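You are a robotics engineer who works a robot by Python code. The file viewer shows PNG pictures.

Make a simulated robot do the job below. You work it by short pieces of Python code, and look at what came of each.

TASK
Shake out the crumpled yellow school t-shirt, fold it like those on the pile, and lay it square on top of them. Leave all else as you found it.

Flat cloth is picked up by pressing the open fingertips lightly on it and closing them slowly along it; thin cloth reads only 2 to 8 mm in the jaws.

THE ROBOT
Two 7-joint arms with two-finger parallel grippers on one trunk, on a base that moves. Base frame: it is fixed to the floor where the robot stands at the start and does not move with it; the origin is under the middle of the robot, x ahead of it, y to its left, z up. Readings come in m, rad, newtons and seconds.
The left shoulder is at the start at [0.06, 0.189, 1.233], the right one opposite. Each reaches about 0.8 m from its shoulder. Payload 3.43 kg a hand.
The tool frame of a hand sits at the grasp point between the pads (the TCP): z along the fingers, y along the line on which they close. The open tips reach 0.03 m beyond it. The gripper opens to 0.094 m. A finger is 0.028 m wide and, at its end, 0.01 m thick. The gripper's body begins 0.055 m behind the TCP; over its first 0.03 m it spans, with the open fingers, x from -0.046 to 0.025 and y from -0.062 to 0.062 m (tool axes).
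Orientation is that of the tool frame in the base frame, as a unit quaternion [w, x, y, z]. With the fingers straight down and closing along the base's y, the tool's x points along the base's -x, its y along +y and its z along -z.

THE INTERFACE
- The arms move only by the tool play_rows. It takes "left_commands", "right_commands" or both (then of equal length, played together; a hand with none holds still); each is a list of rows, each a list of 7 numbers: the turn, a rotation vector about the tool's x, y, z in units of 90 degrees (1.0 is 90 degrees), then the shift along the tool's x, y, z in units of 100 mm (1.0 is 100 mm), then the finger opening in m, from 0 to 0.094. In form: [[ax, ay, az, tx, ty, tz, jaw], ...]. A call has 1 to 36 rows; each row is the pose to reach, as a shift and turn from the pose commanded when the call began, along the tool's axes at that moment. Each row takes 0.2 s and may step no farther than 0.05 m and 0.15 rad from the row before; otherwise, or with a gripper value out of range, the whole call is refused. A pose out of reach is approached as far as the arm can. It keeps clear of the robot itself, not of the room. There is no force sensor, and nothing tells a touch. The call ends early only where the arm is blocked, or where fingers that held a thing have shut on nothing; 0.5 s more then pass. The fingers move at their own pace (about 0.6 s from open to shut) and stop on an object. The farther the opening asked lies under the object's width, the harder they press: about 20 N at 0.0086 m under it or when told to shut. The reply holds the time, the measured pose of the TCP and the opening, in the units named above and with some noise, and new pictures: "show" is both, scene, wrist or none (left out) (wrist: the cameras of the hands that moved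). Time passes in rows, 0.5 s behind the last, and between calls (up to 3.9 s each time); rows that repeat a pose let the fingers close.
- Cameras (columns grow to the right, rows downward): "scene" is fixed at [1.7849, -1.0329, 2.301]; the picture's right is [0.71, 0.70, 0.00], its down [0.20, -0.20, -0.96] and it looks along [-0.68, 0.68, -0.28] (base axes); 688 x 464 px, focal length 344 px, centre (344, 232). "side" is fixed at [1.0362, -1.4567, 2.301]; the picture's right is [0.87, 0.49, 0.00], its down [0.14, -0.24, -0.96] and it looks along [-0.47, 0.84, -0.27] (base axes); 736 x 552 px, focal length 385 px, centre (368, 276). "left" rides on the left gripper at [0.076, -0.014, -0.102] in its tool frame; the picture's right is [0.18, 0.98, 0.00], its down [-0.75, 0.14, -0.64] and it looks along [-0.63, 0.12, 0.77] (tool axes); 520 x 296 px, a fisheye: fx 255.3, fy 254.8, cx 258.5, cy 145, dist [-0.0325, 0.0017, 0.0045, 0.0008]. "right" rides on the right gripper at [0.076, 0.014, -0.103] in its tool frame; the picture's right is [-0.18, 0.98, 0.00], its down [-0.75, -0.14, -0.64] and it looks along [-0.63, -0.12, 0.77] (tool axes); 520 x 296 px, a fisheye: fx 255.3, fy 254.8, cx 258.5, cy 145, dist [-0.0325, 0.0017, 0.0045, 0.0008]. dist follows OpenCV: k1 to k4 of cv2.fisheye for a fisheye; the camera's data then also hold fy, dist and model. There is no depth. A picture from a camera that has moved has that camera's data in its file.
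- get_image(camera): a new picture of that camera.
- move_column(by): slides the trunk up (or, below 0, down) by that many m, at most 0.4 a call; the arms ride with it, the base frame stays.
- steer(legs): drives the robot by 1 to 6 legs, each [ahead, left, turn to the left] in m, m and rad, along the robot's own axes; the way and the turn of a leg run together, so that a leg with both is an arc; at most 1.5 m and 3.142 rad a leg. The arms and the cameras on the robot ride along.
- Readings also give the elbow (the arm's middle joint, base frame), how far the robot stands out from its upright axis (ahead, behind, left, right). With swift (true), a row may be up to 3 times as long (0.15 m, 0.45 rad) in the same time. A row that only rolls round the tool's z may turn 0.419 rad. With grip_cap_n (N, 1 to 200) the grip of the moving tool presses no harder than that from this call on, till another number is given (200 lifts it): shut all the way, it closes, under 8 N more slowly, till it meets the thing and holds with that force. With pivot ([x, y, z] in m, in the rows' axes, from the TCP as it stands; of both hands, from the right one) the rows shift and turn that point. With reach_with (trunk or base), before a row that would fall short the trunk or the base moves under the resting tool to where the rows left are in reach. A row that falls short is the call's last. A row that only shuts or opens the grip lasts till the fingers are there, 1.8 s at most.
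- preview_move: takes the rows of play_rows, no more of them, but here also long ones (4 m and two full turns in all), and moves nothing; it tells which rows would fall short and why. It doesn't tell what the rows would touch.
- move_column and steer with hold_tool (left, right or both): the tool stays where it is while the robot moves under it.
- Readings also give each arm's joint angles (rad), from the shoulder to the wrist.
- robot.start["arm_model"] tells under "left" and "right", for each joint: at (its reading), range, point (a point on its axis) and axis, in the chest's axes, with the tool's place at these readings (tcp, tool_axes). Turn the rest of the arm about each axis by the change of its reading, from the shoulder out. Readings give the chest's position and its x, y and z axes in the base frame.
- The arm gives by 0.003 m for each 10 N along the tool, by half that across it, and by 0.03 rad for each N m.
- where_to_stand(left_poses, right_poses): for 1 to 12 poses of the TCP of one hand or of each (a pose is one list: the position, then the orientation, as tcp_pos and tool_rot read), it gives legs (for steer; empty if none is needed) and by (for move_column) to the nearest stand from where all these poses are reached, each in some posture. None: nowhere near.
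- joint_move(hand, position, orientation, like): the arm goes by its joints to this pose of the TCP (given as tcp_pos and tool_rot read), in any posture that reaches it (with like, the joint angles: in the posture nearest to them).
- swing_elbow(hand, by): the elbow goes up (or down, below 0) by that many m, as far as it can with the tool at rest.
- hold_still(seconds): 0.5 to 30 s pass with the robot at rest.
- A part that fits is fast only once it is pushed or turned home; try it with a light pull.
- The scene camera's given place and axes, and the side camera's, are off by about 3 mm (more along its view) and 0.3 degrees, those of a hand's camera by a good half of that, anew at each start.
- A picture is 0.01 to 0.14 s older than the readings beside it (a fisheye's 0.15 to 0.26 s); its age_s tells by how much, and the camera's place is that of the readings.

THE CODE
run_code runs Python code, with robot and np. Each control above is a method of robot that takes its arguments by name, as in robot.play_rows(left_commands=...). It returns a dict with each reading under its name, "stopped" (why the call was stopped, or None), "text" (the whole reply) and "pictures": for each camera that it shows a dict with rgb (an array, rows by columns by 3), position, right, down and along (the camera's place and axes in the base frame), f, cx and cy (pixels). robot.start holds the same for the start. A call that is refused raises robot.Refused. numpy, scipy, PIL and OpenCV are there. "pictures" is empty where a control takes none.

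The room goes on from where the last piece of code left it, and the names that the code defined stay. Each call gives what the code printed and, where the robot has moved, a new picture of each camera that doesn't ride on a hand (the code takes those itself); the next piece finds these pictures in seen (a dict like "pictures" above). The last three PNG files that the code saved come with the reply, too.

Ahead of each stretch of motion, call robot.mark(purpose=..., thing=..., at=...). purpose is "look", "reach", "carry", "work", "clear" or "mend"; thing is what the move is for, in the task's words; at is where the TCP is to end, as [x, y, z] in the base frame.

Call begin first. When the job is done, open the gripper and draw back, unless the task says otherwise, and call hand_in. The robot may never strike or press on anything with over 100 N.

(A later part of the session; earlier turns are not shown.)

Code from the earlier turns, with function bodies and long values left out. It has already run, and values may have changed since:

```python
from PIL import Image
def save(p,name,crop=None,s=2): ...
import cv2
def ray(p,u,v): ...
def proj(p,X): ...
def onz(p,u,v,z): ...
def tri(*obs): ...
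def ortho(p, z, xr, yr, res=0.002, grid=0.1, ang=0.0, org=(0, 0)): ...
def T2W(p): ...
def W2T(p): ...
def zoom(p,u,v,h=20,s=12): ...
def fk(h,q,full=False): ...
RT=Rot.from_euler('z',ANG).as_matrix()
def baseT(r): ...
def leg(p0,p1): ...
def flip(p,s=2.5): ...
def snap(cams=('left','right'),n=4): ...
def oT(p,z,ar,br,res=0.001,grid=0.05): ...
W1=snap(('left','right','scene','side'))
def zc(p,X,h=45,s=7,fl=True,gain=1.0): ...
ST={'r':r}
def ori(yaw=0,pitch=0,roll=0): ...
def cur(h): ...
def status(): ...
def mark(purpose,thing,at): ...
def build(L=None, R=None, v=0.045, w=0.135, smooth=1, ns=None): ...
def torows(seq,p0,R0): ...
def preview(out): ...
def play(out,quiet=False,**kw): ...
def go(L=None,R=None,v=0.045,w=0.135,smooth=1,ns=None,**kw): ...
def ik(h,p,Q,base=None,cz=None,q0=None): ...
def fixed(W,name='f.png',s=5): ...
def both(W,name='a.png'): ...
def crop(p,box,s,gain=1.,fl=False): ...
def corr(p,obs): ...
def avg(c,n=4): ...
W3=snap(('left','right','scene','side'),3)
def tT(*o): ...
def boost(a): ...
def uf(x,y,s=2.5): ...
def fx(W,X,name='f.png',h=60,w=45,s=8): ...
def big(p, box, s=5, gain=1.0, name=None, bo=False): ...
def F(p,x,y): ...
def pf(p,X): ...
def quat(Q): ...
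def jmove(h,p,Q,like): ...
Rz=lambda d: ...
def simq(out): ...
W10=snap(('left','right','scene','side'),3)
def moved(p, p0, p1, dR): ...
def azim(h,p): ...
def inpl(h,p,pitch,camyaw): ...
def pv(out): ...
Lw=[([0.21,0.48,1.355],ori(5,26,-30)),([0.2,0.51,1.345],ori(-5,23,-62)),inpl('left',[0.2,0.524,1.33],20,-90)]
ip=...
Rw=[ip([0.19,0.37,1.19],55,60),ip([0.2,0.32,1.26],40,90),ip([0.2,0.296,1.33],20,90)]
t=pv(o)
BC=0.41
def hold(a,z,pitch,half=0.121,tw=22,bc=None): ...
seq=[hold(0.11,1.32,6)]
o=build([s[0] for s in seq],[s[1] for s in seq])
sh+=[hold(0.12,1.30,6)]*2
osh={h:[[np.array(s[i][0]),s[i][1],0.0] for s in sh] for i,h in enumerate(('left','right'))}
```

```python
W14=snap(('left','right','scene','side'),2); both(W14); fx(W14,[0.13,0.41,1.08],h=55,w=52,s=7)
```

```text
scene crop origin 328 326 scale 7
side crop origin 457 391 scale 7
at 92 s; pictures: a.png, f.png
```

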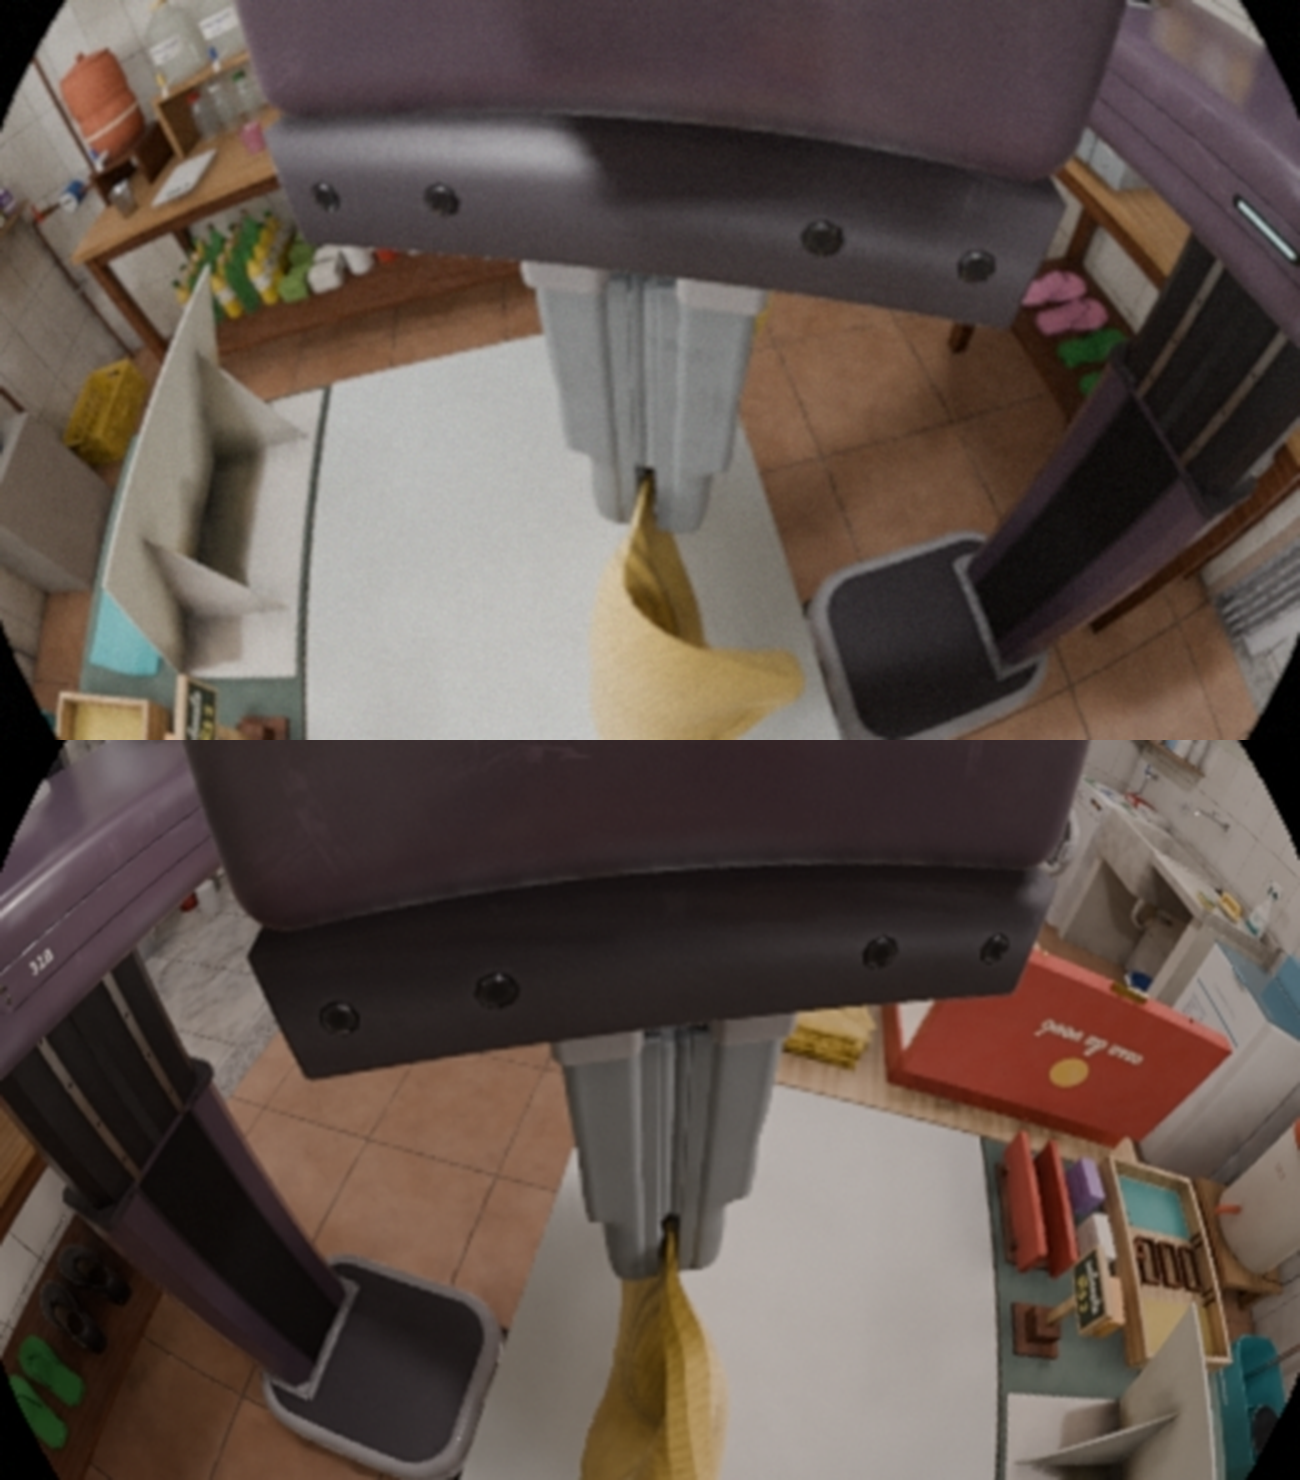

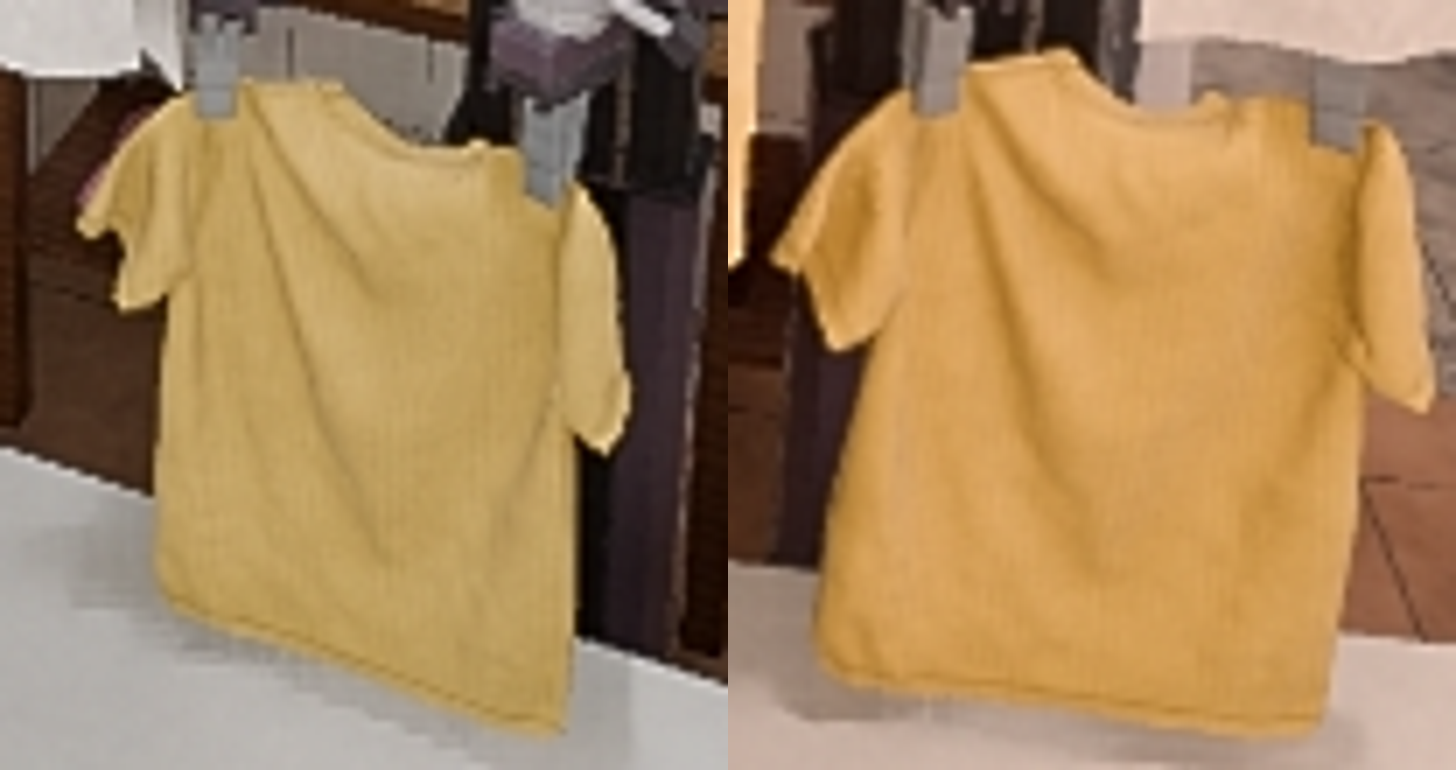

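```python
s_,d_=W14['scene'],W14['side']
def sp(x,y): return (s_,328+x/7-.5,326+y/7-.5)
def dp(x,y): return (d_,457+(x-728)/7-.5,391+y/7-.5)
print('hemL',tT(sp(562,735),dp(1322,730)),'hemR',tT(sp(170,603),dp(828,672)))
print('tipL',tT(sp(540,204),dp(1333,146)),'tipR',tT(sp(215,119),dp(937,115)))
print('cuffL',tT(sp(607,455),dp(1428,410)),'cuffR',tT(sp(82,228),dp(775,262)),tT(sp(122,310),dp(835,352)))
print('neck',tT(sp(340,85),dp(1068,52)),tT(sp(483,143),dp(1212,95)))
for c,y in ((sp,(562,735)),(dp,(1322,730))):
    o_,dd=ray(*c(*y)); o_=W2T(o_); dd=RT.T@dd; print(o_+dd*(0.125-o_[0])/dd[0])
nb=np.array([-0.195,0.41,0])
for a,z,pt in ((0.48,1.27,25),(0.47,1.24,22),(0.27,1.04,10),(0.07,0.84,0),(0.07,0.84,30)):
    l,r_=hold(a,z,pt); print(a,z,ik('left',*l,base=nb),ik('right',*r_,base=nb))
```

```text
hemL (array([0.148 , 0.5691, 0.8501]), [0.0002, 0.0002]) hemR (array([0.1347, 0.2574, 0.8344]), [0.0017, 0.0017])
tipL (array([0.1325, 0.5295, 1.2751]), [0.0019, 0.0019]) tipR (array([0.1358, 0.292 , 1.2761]), [0.0003, 0.0003])
cuffL (array([0.1717, 0.5929, 1.1219]), [0.0013, 0.0013]) cuffR (array([0.1609, 0.1975, 1.1742]), [0.0013, 0.0013]) (array([0.1767, 0.2365, 1.1253]), [0.0002, 0.0002])
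neck (array([0.1021, 0.3744, 1.3068]), [0.001, 0.001]) (array([0.0723, 0.4724, 1.2666]), [0.0001, 0.0001])
[0.125  0.5644 0.8256]
[0.125  0.5777 0.8283]
0.48 1.27 (array([-0.1276,  0.9776,  0.001 ,  1.1511, -0.0973,  0.5824, -1.7577]), 9.38512205560638e-08) (array([-0.1287,  0.9315,  0.1027,  1.0852, -0.0976,  0.5927, -1.7571]), 9.864037526500748e-08)
0.47 1.24 (array([-0.1277,  1.0529, -0.0653,  1.2001, -0.087 ,  0.5759, -1.7633]), 9.010057134204726e-08) (array([-0.1288,  1.0224, -0.0006,  1.1614, -0.0881,  0.5805, -1.7617]), 9.351949822054682e-08)
0.27 1.04 (array([-0.1821,  1.1476,  0.0842,  1.789 ,  0.5599, -0.0583, -2.3345]), 1.4049425478040568e-06) (array([-0.1836,  1.1558,  0.0676,  1.7988,  0.5577, -0.0599, -2.331 ]), 1.2379925046687899e-06)
0.07 0.84 (array([-0.3226,  1.6138,  0.4451,  1.4675, -0.0018, -0.3835, -1.6306]), 1.0122457221760882e-07) (array([-0.3245,  1.566 ,  0.5439,  1.3961, -0.0007, -0.3629, -1.6297]), 1.0145435962761717e-07)
0.07 0.84 (array([-0.5959,  1.724 ,  0.6269,  1.3941,  0.3244, -1.0708, -1.5833]), 1.7898265584875076e-07) (array([-0.5991,  1.702 ,  0.6719,  1.3596,  0.3286, -1.0592, -1.5859]), 1.8664554739407825e-07)
at 92 s; pictures: none, as the robot has not moved
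```

```python
def steerT(target,**kw):
    r=robot.steer(legs=[leg(baseT(ST['r']),target)],**kw); ST['r']=r; status(); return r
mark('carry','lay the t-shirt face down on the table',[0.08,0.289,0.836])
steerT([-0.195,0.41,0.0])
def laypath(pe=0):
    seq=[hold(0.42,1.305,17),hold(0.50,1.295,25),hold(0.505,1.275,25),hold(0.47,1.245,20),hold(0.33,1.105,0),hold(0.16,0.925,0,tw=15),hold(0.08,0.838,pe,tw=5)]
    return build([s[0] for s in seq],[s[1] for s in seq],v=[0.035,0.018,0.01,0.02,0.03,0.03,0.02])
o=laypath(); print(len(o['left']),pv(o)); simq(o)
```

```text
t 94.5 stopped None base [-0.1936  0.4116 -0.0057] chest z 1.42
  left [0.2708 0.5167 1.2998] z [ 0.1   0.   -0.99] y [ 0.92 -0.38  0.09] w 0.0028 q [-0.21  0.46  0.08  1.86 -0.04  0.64 -1.71]
  right [0.272  0.2739 1.3003] z [ 0.1   0.   -0.99] y [-0.92 -0.38 -0.09] w 0.0028 q [-0.14  0.39  0.18  1.82 -0.02  0.64 -1.8 ]
38 every row is in reach
left
[[ 0.   -0.19  0.52  0.07  1.78 -0.05  0.64 -1.72  0.  ]
 [ 6.   -0.13  0.89 -0.05  1.26 -0.07  0.69 -1.77  0.  ]
 [12.   -0.12  1.08 -0.07  1.03 -0.08  0.67 -1.77  0.  ]
 [18.   -0.13  1.    0.07  1.29 -0.05  0.59 -1.78  0.  ]
 [24.   -0.16  1.05  0.25  1.49  0.    0.36 -1.77  0.  ]
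 [30.   -0.21  1.24  0.43  1.55 -0.01 -0.08 -1.62  0.  ]
 [37.   -0.31  1.58  0.52  1.38 -0.   -0.34 -1.34  0.  ]] max err 0.0
right
[[ 0.   -0.14  0.47  0.17  1.72 -0.03  0.65 -1.8   0.  ]
 [ 6.   -0.14  0.87  0.02  1.2  -0.07  0.7  -1.78  0.  ]
 [12.   -0.13  1.06 -0.01  0.98 -0.08  0.68 -1.78  0.  ]
 [18.   -0.14  0.97  0.14  1.24 -0.05  0.6  -1.79  0.  ]
 [24.   -0.16  1.02  0.31  1.44 -0.    0.38 -1.77  0.  ]
 [30.   -0.22  1.2   0.5   1.5  -0.   -0.06 -1.63  0.  ]
 [37.   -0.31  1.55  0.59  1.33 -0.   -0.32 -1.35  0.  ]] max err 0.0
at 95 s; pictures: scene, side
```

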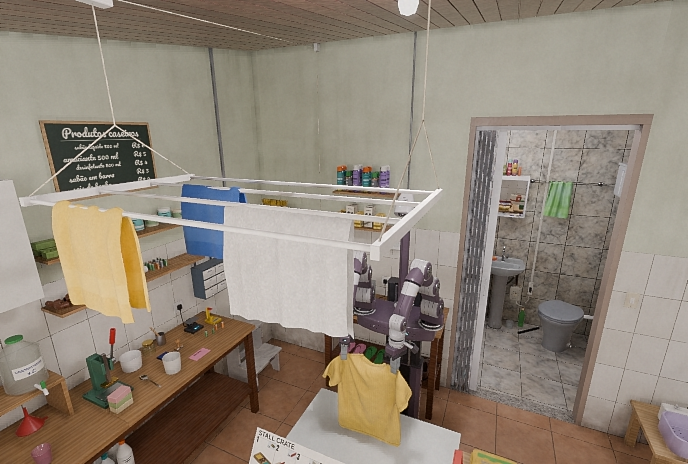

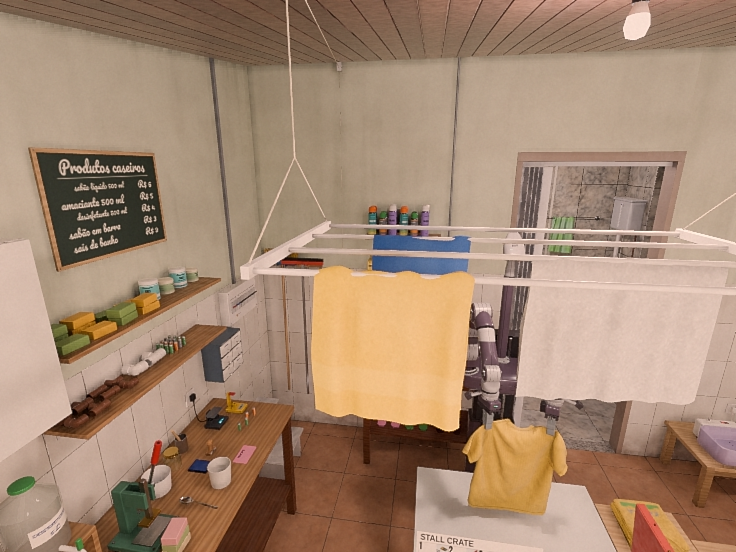

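```python
seq=[hold(0.42,1.305,17),hold(0.50,1.295,25),hold(0.503,1.277,25),hold(0.465,1.248,20),hold(0.325,1.11,0),hold(0.16,0.93,0,tw=15),hold(0.09,0.852,0,tw=5)]
o=build([s[0] for s in seq],[s[1] for s in seq],v=[0.035,0.018,0.01,0.02,0.033,0.033,0.025]); print(len(o['left']))
play(o)
W15=snap(('left','right','scene','side'),3); both(W15)
def top(W,name='c.png',z=0.805,cams=('scene','side'),ar=(-0.03,0.57),br=(0.1,0.72),res=0.0009):
    Image.fromarray(np.hstack([oT(W[c],z,ar,br,res,0.05) for c in cams])).save(name)
top(W15); top(W15,'b.png',cams=('left','right'))
```

```text
34
t 106.5 stopped None base [-0.1937  0.4116 -0.0057] chest z 1.4177
  left [0.0882 0.5297 0.8548] z [-0. -0. -1.] y [ 1.   -0.09 -0.  ] w 0.0028 q [-0.3   1.52  0.49  1.46 -0.   -0.33 -1.36]
  right [0.0885 0.2883 0.8525] z [ 0.01  0.   -1.  ] y [-1.   -0.09 -0.01] w 0.0028 q [-0.29  1.51  0.53  1.43  0.01 -0.33 -1.38]
at 107 s; pictures: scene, side, a.png, c.png, b.png
```

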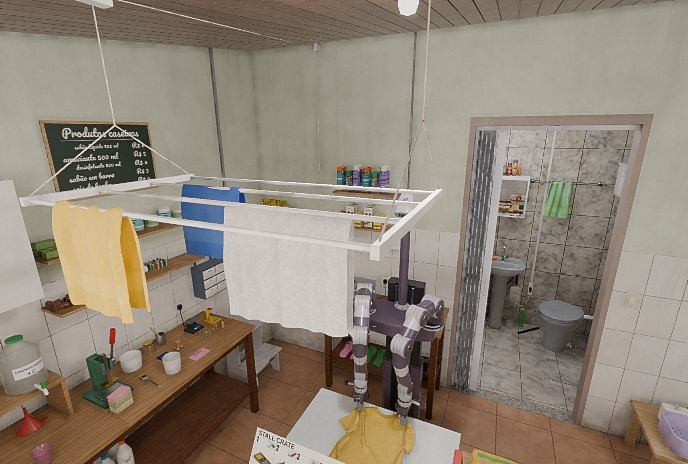

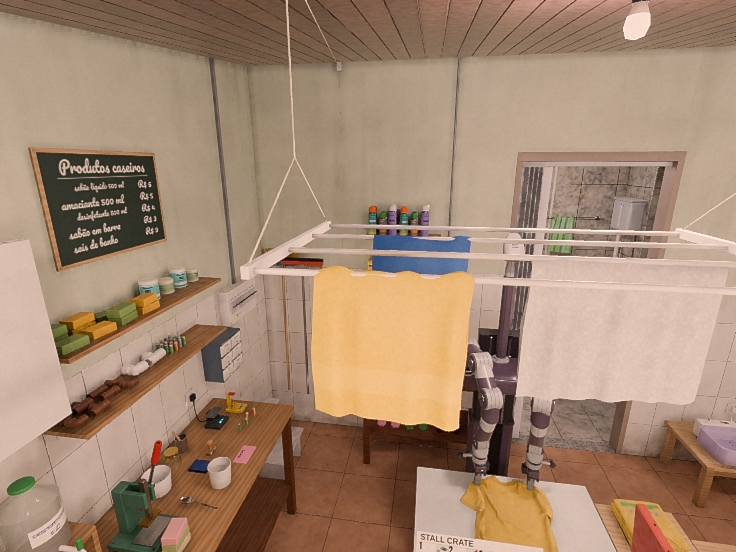

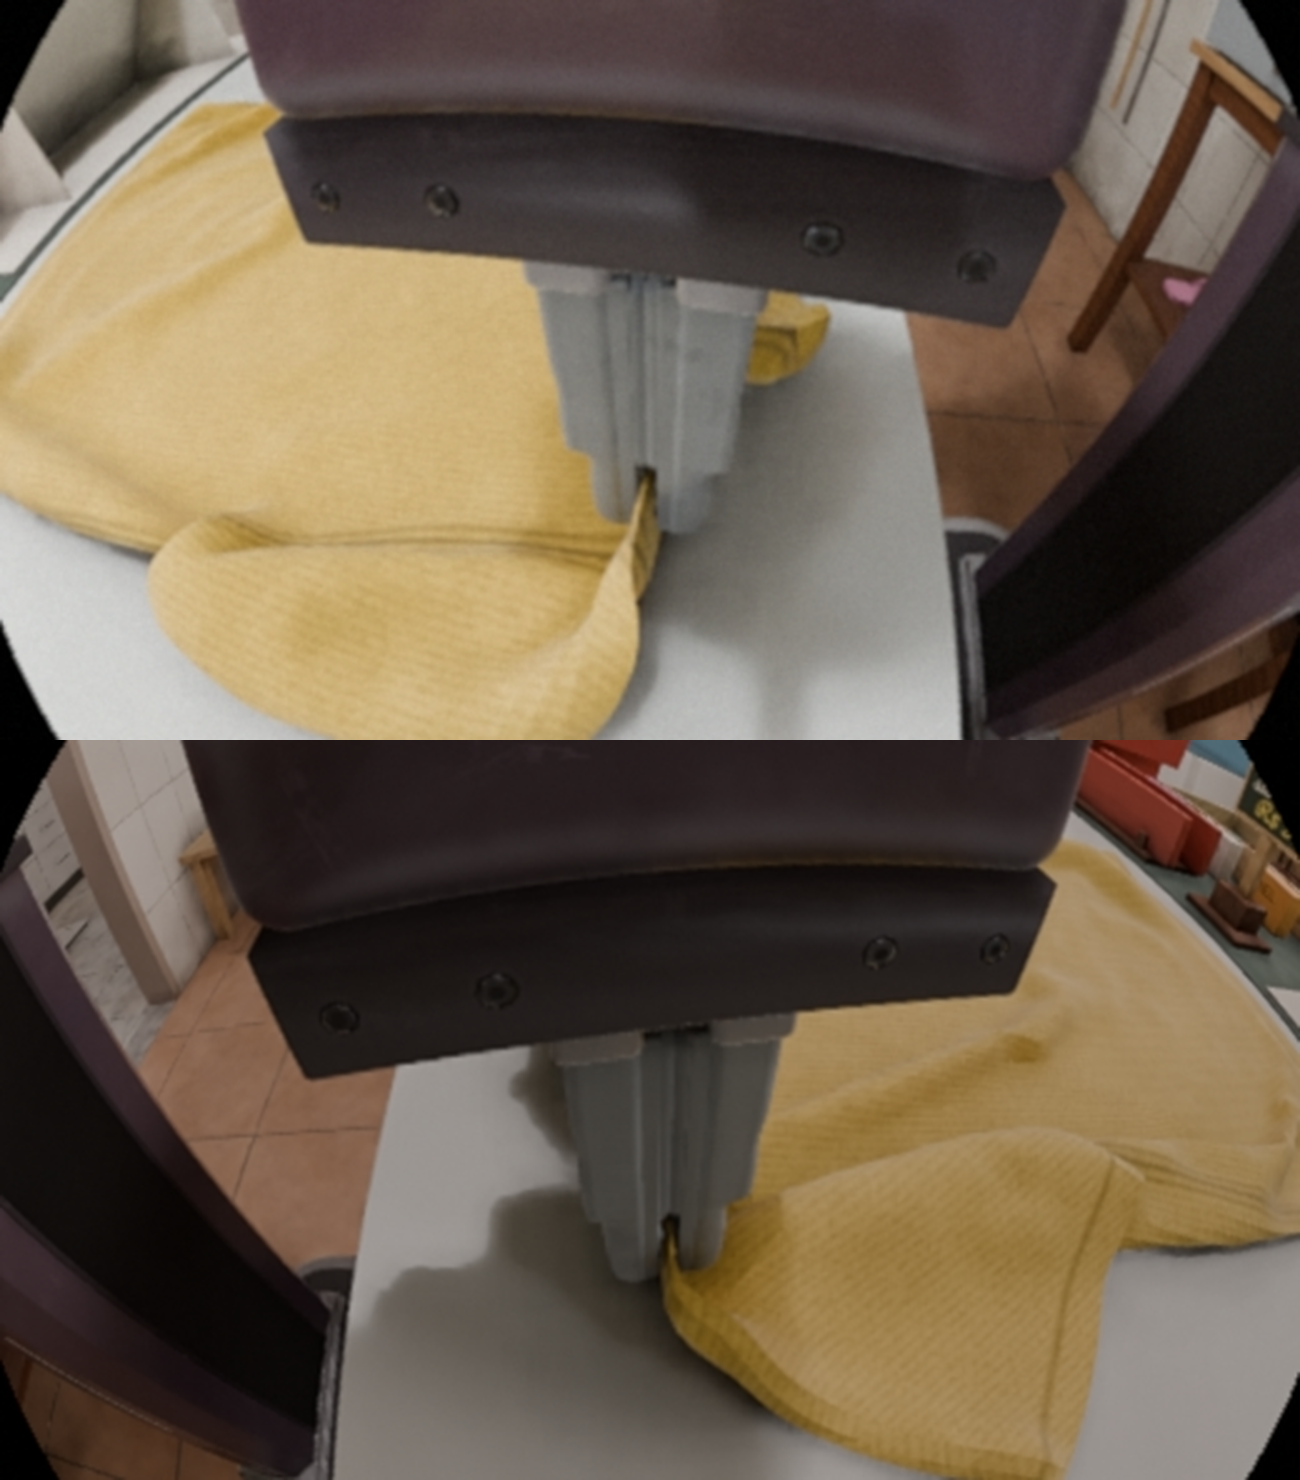

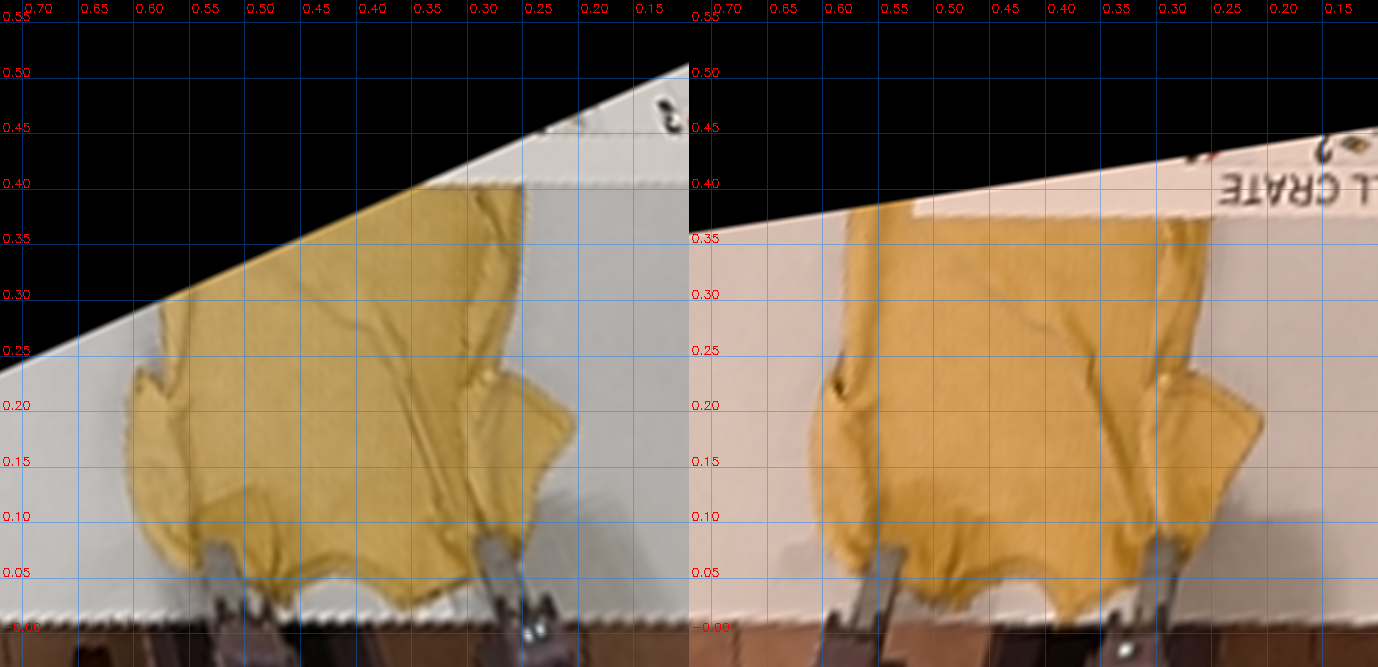

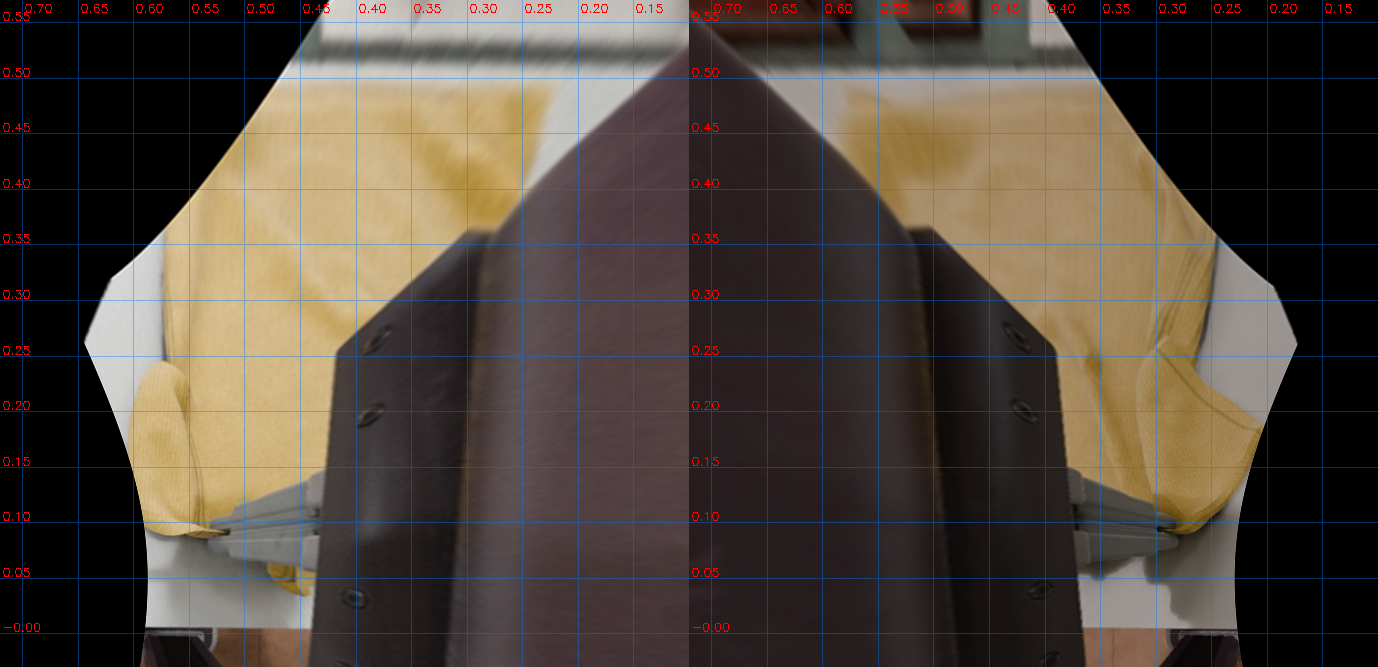

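```python
l,r_=hold(0.074,0.827,0,tw=0)
go([l],[r_],v=0.012)
W16=snap(('left','right'),2); both(W16)
```

```text
t 107.8 stopped None base [-0.1937  0.4116 -0.0057] chest z 1.4177
  left [0.0752 0.5306 0.8304] z [ 0.01  0.   -1.  ] y [1.   0.   0.01] w 0.0028 q [-0.31  1.61  0.49  1.39  0.01 -0.35 -1.26]
  right [0.0759 0.2889 0.8308] z [ 0. -0. -1.] y [-1. -0. -0.] w 0.0028 q [-0.32  1.59  0.52  1.36  0.01 -0.33 -1.27]
at 108 s; pictures: scene, side, a.png
```

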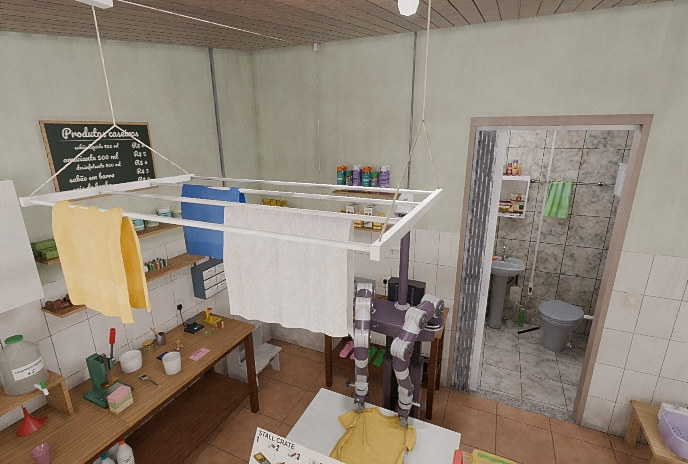

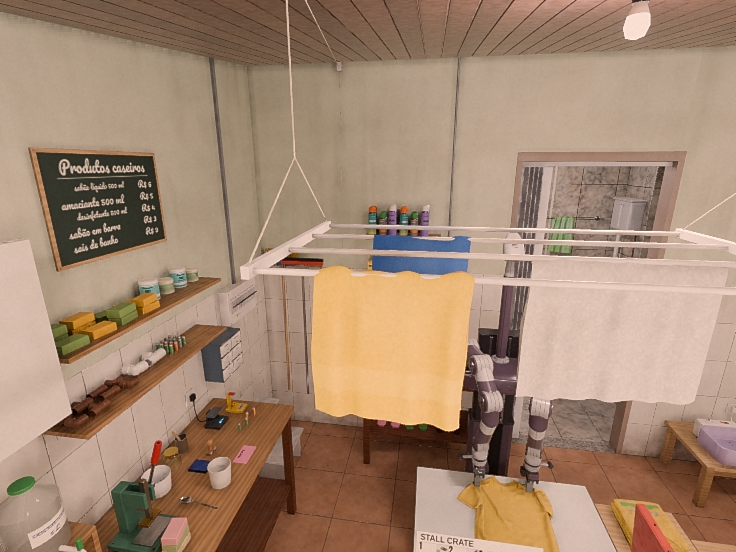

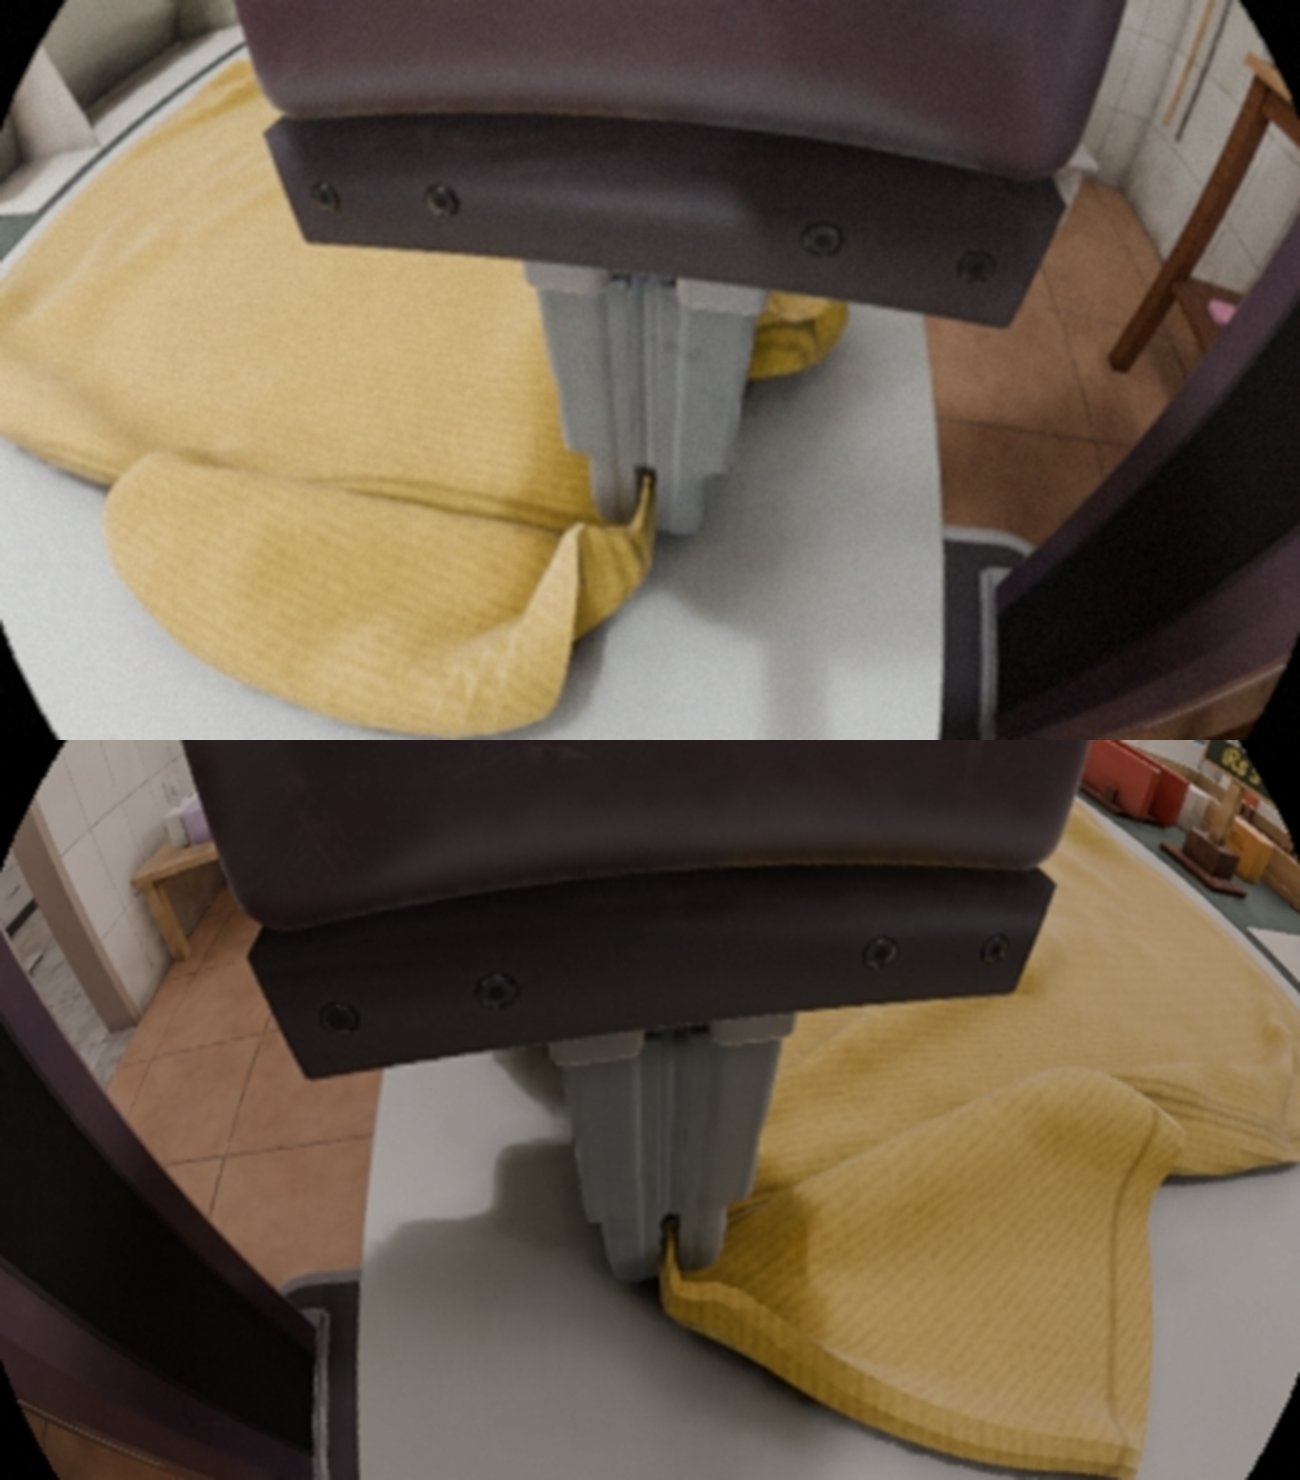

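```python
Lw=[([0.066,0.531,0.84],None,0.022),([0.058,0.533,0.885],None,0.03),([0.09,0.60,1.08],ori(0,0,-5),0.06)]
Rw=[([0.066,0.289,0.84],None,0.022),([0.058,0.287,0.885],None,0.03),([0.09,0.22,1.08],ori(0,0,5),0.06)]
o=build(Lw,Rw,v=[0.006,0.018,0.04]); t=pv(o); print(t)
if 'every row is in reach' in t:
    mark('clear','t-shirt',[0.09,0.22,1.08]); play(o)
    W17=snap(('left','right','scene','side'),3); both(W17); top(W17); top(W17,'b.png',cams=('left','right'))
```

```text
every row is in reach
t 112.7 stopped None base [-0.1937  0.4116 -0.0057] chest z 1.4201
  left [0.09   0.6004 1.0747] z [-0.01 -0.   -1.  ] y [ 0.08  1.   -0.  ] w 0.06 q [ 0.01  0.77  0.5   2.17 -0.01 -0.3  -0.08]
  right [0.0897 0.2198 1.0765] z [-0.01  0.01 -1.  ] y [-0.09  1.    0.01] w 0.0596 q [ 0.01  0.71  0.58  2.13 -0.02 -0.27 -0.09]
at 113 s; pictures: scene, side, a.png, c.png, b.png
```

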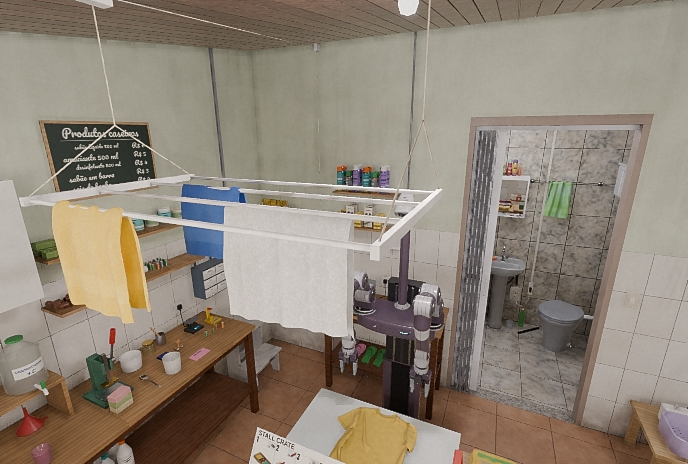

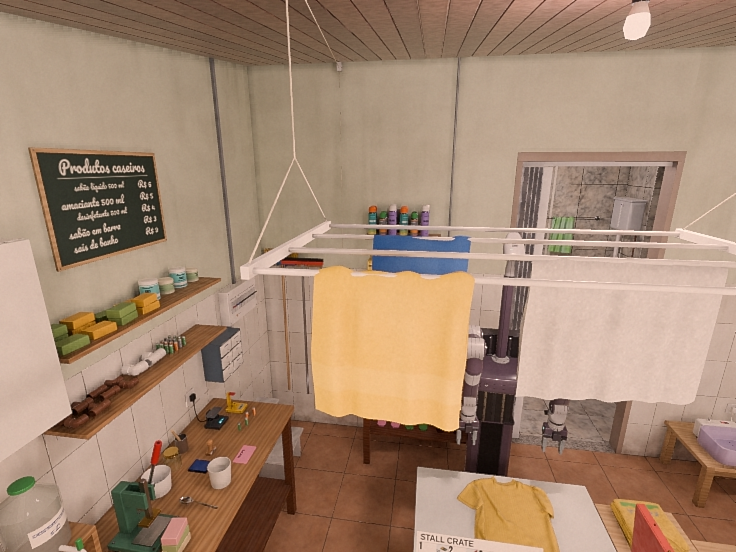

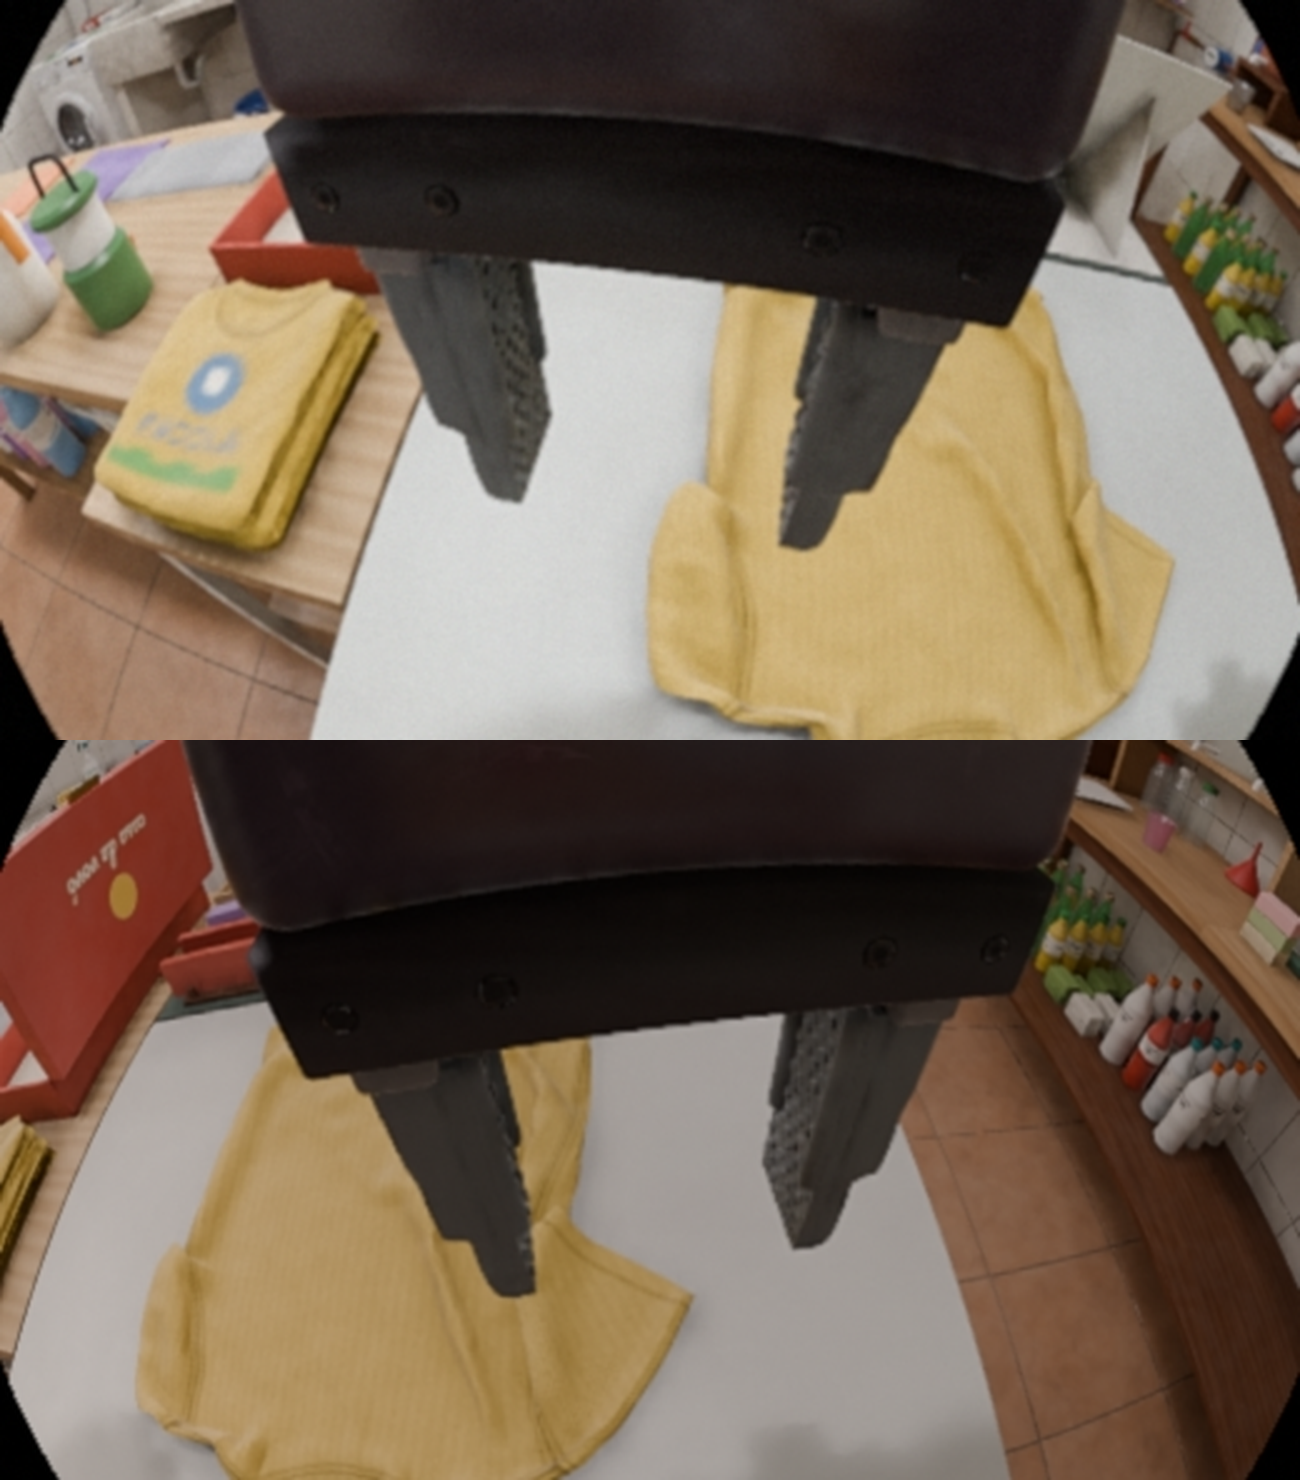

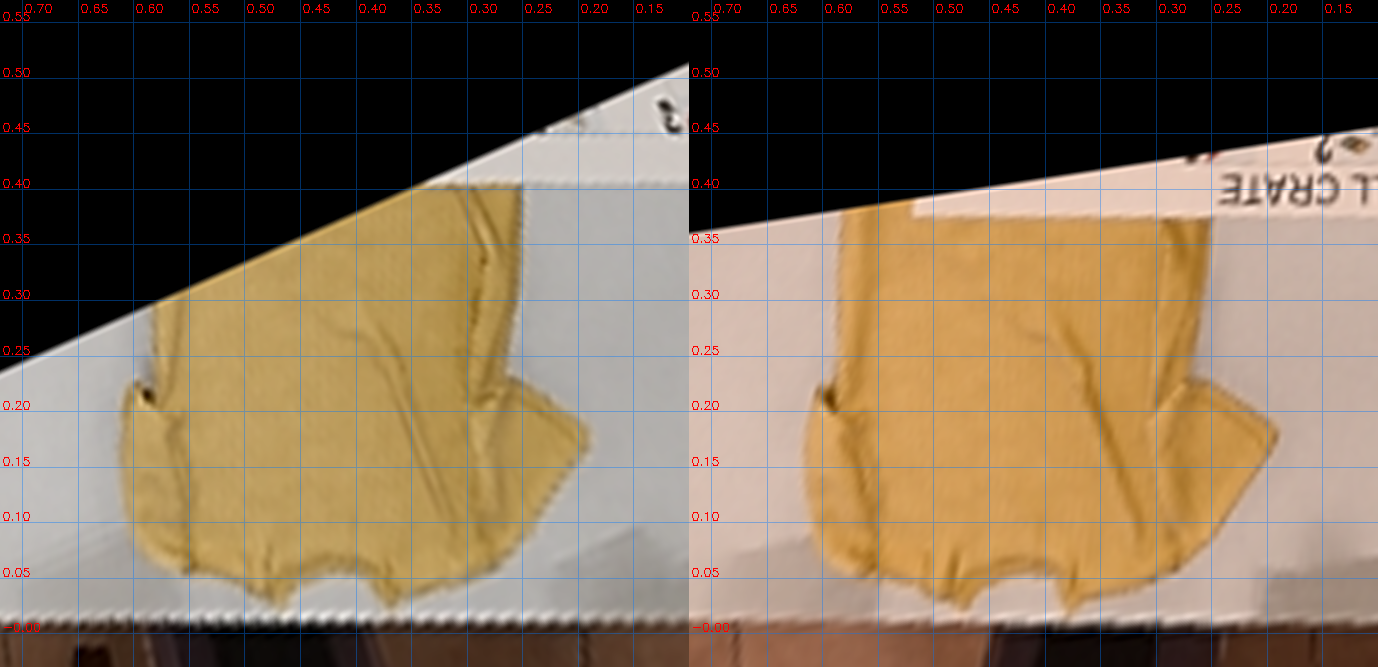

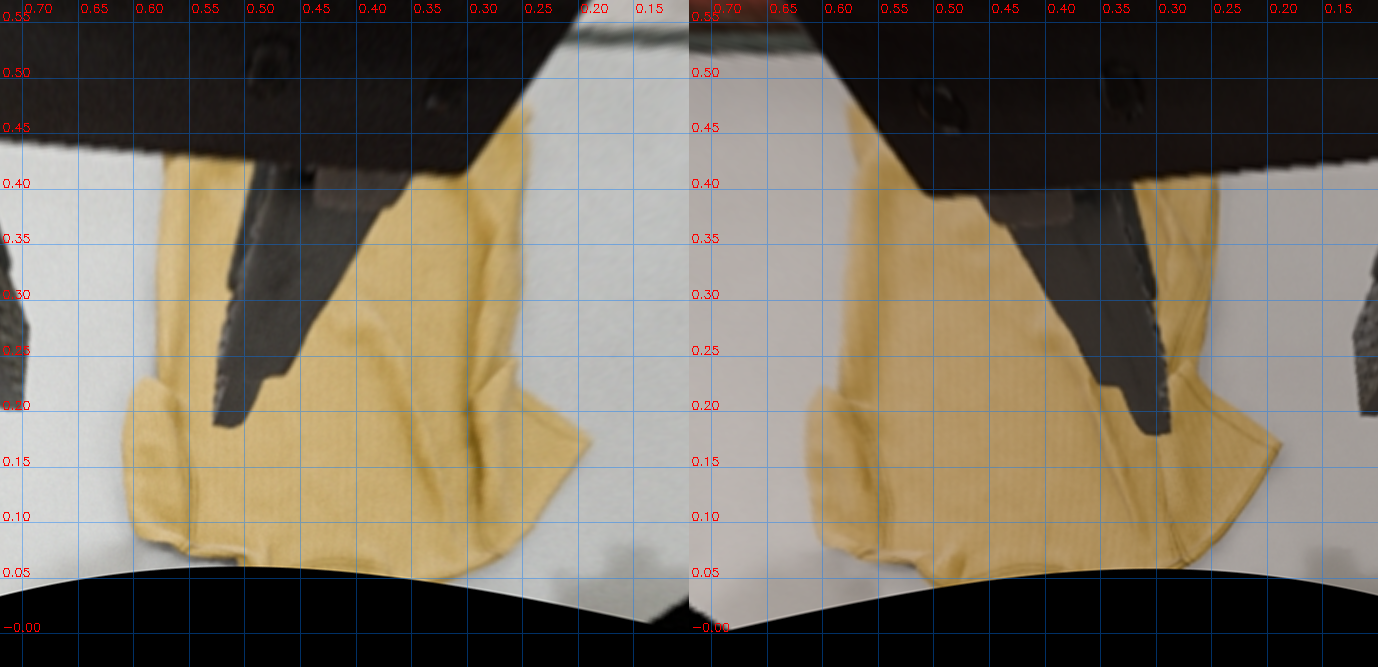

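```python
def logo(p,guess,rad=25):
    u,v=np.round(proj(p,T2W(guess))).astype(int); x0,y0=max(u-rad,0),max(v-rad,0); a=p['rgb'][y0:v+rad,x0:u+rad].astype(float)
    m=(a[...,2]-a[...,0]>5).astype(np.uint8); n,lab,st,ce=cv2.connectedComponentsWithStats(cv2.morphologyEx(m,cv2.MORPH_CLOSE,np.ones((3,3))))
    k=1+np.argmax(st[1:,4]); pts=np.argwhere(lab==k)[:,::-1].astype(np.float32); (cx,cy),ax,an=cv2.fitEllipse(cv2.convexHull(pts)); return (p,cx+x0,cy+y0)
g=[0.235,0.955,0.87]
obs=[logo(W17['left'],g),logo(W3['right'],g,15),logo(W1['left'],g,20),logo(W10['left'],g,20)]
print([o[1:] for o in obs]); X,e=tT(*obs); print(X,e); print(tT(obs[0],obs[1]),tT(obs[2],obs[1]),tT(obs[3],obs[1]),tT(obs[3],obs[0]))
ZP=X[2]
Image.fromarray(np.hstack([oT(p,ZP,(0.08,0.42),(0.8,1.1),0.00055,0.02) for p in (W17['left'],W3['right'],W17['side'])])).save('a.png')
big(W17['left'],(20,90,175,245),7,1.0,name='b.png',bo=True);
```

```text
[(np.float64(433.69590187072754), np.float64(141.87920570373535)), (np.float64(416.9258279800415), np.float64(124.11389446258545)), (np.float64(395.4864692687988), np.float64(141.4161834716797)), (np.float64(406.7786121368408), 7.6884002685546875)]
[0.2385 0.9674 0.8539] [0.0027, 0.0018, 0.0024, 0.0015]
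(array([0.2372, 0.9684, 0.8522]), [0.0014, 0.0014]) (array([0.2354, 0.9606, 0.8621]), [0.0007, 0.0007]) (array([0.2354, 0.9536, 0.868 ]), [0.0015, 0.0015]) (array([0.2423, 0.9763, 0.8442]), [0.0005, 0.0005])
at 113 s; pictures: a.png, b.png
```

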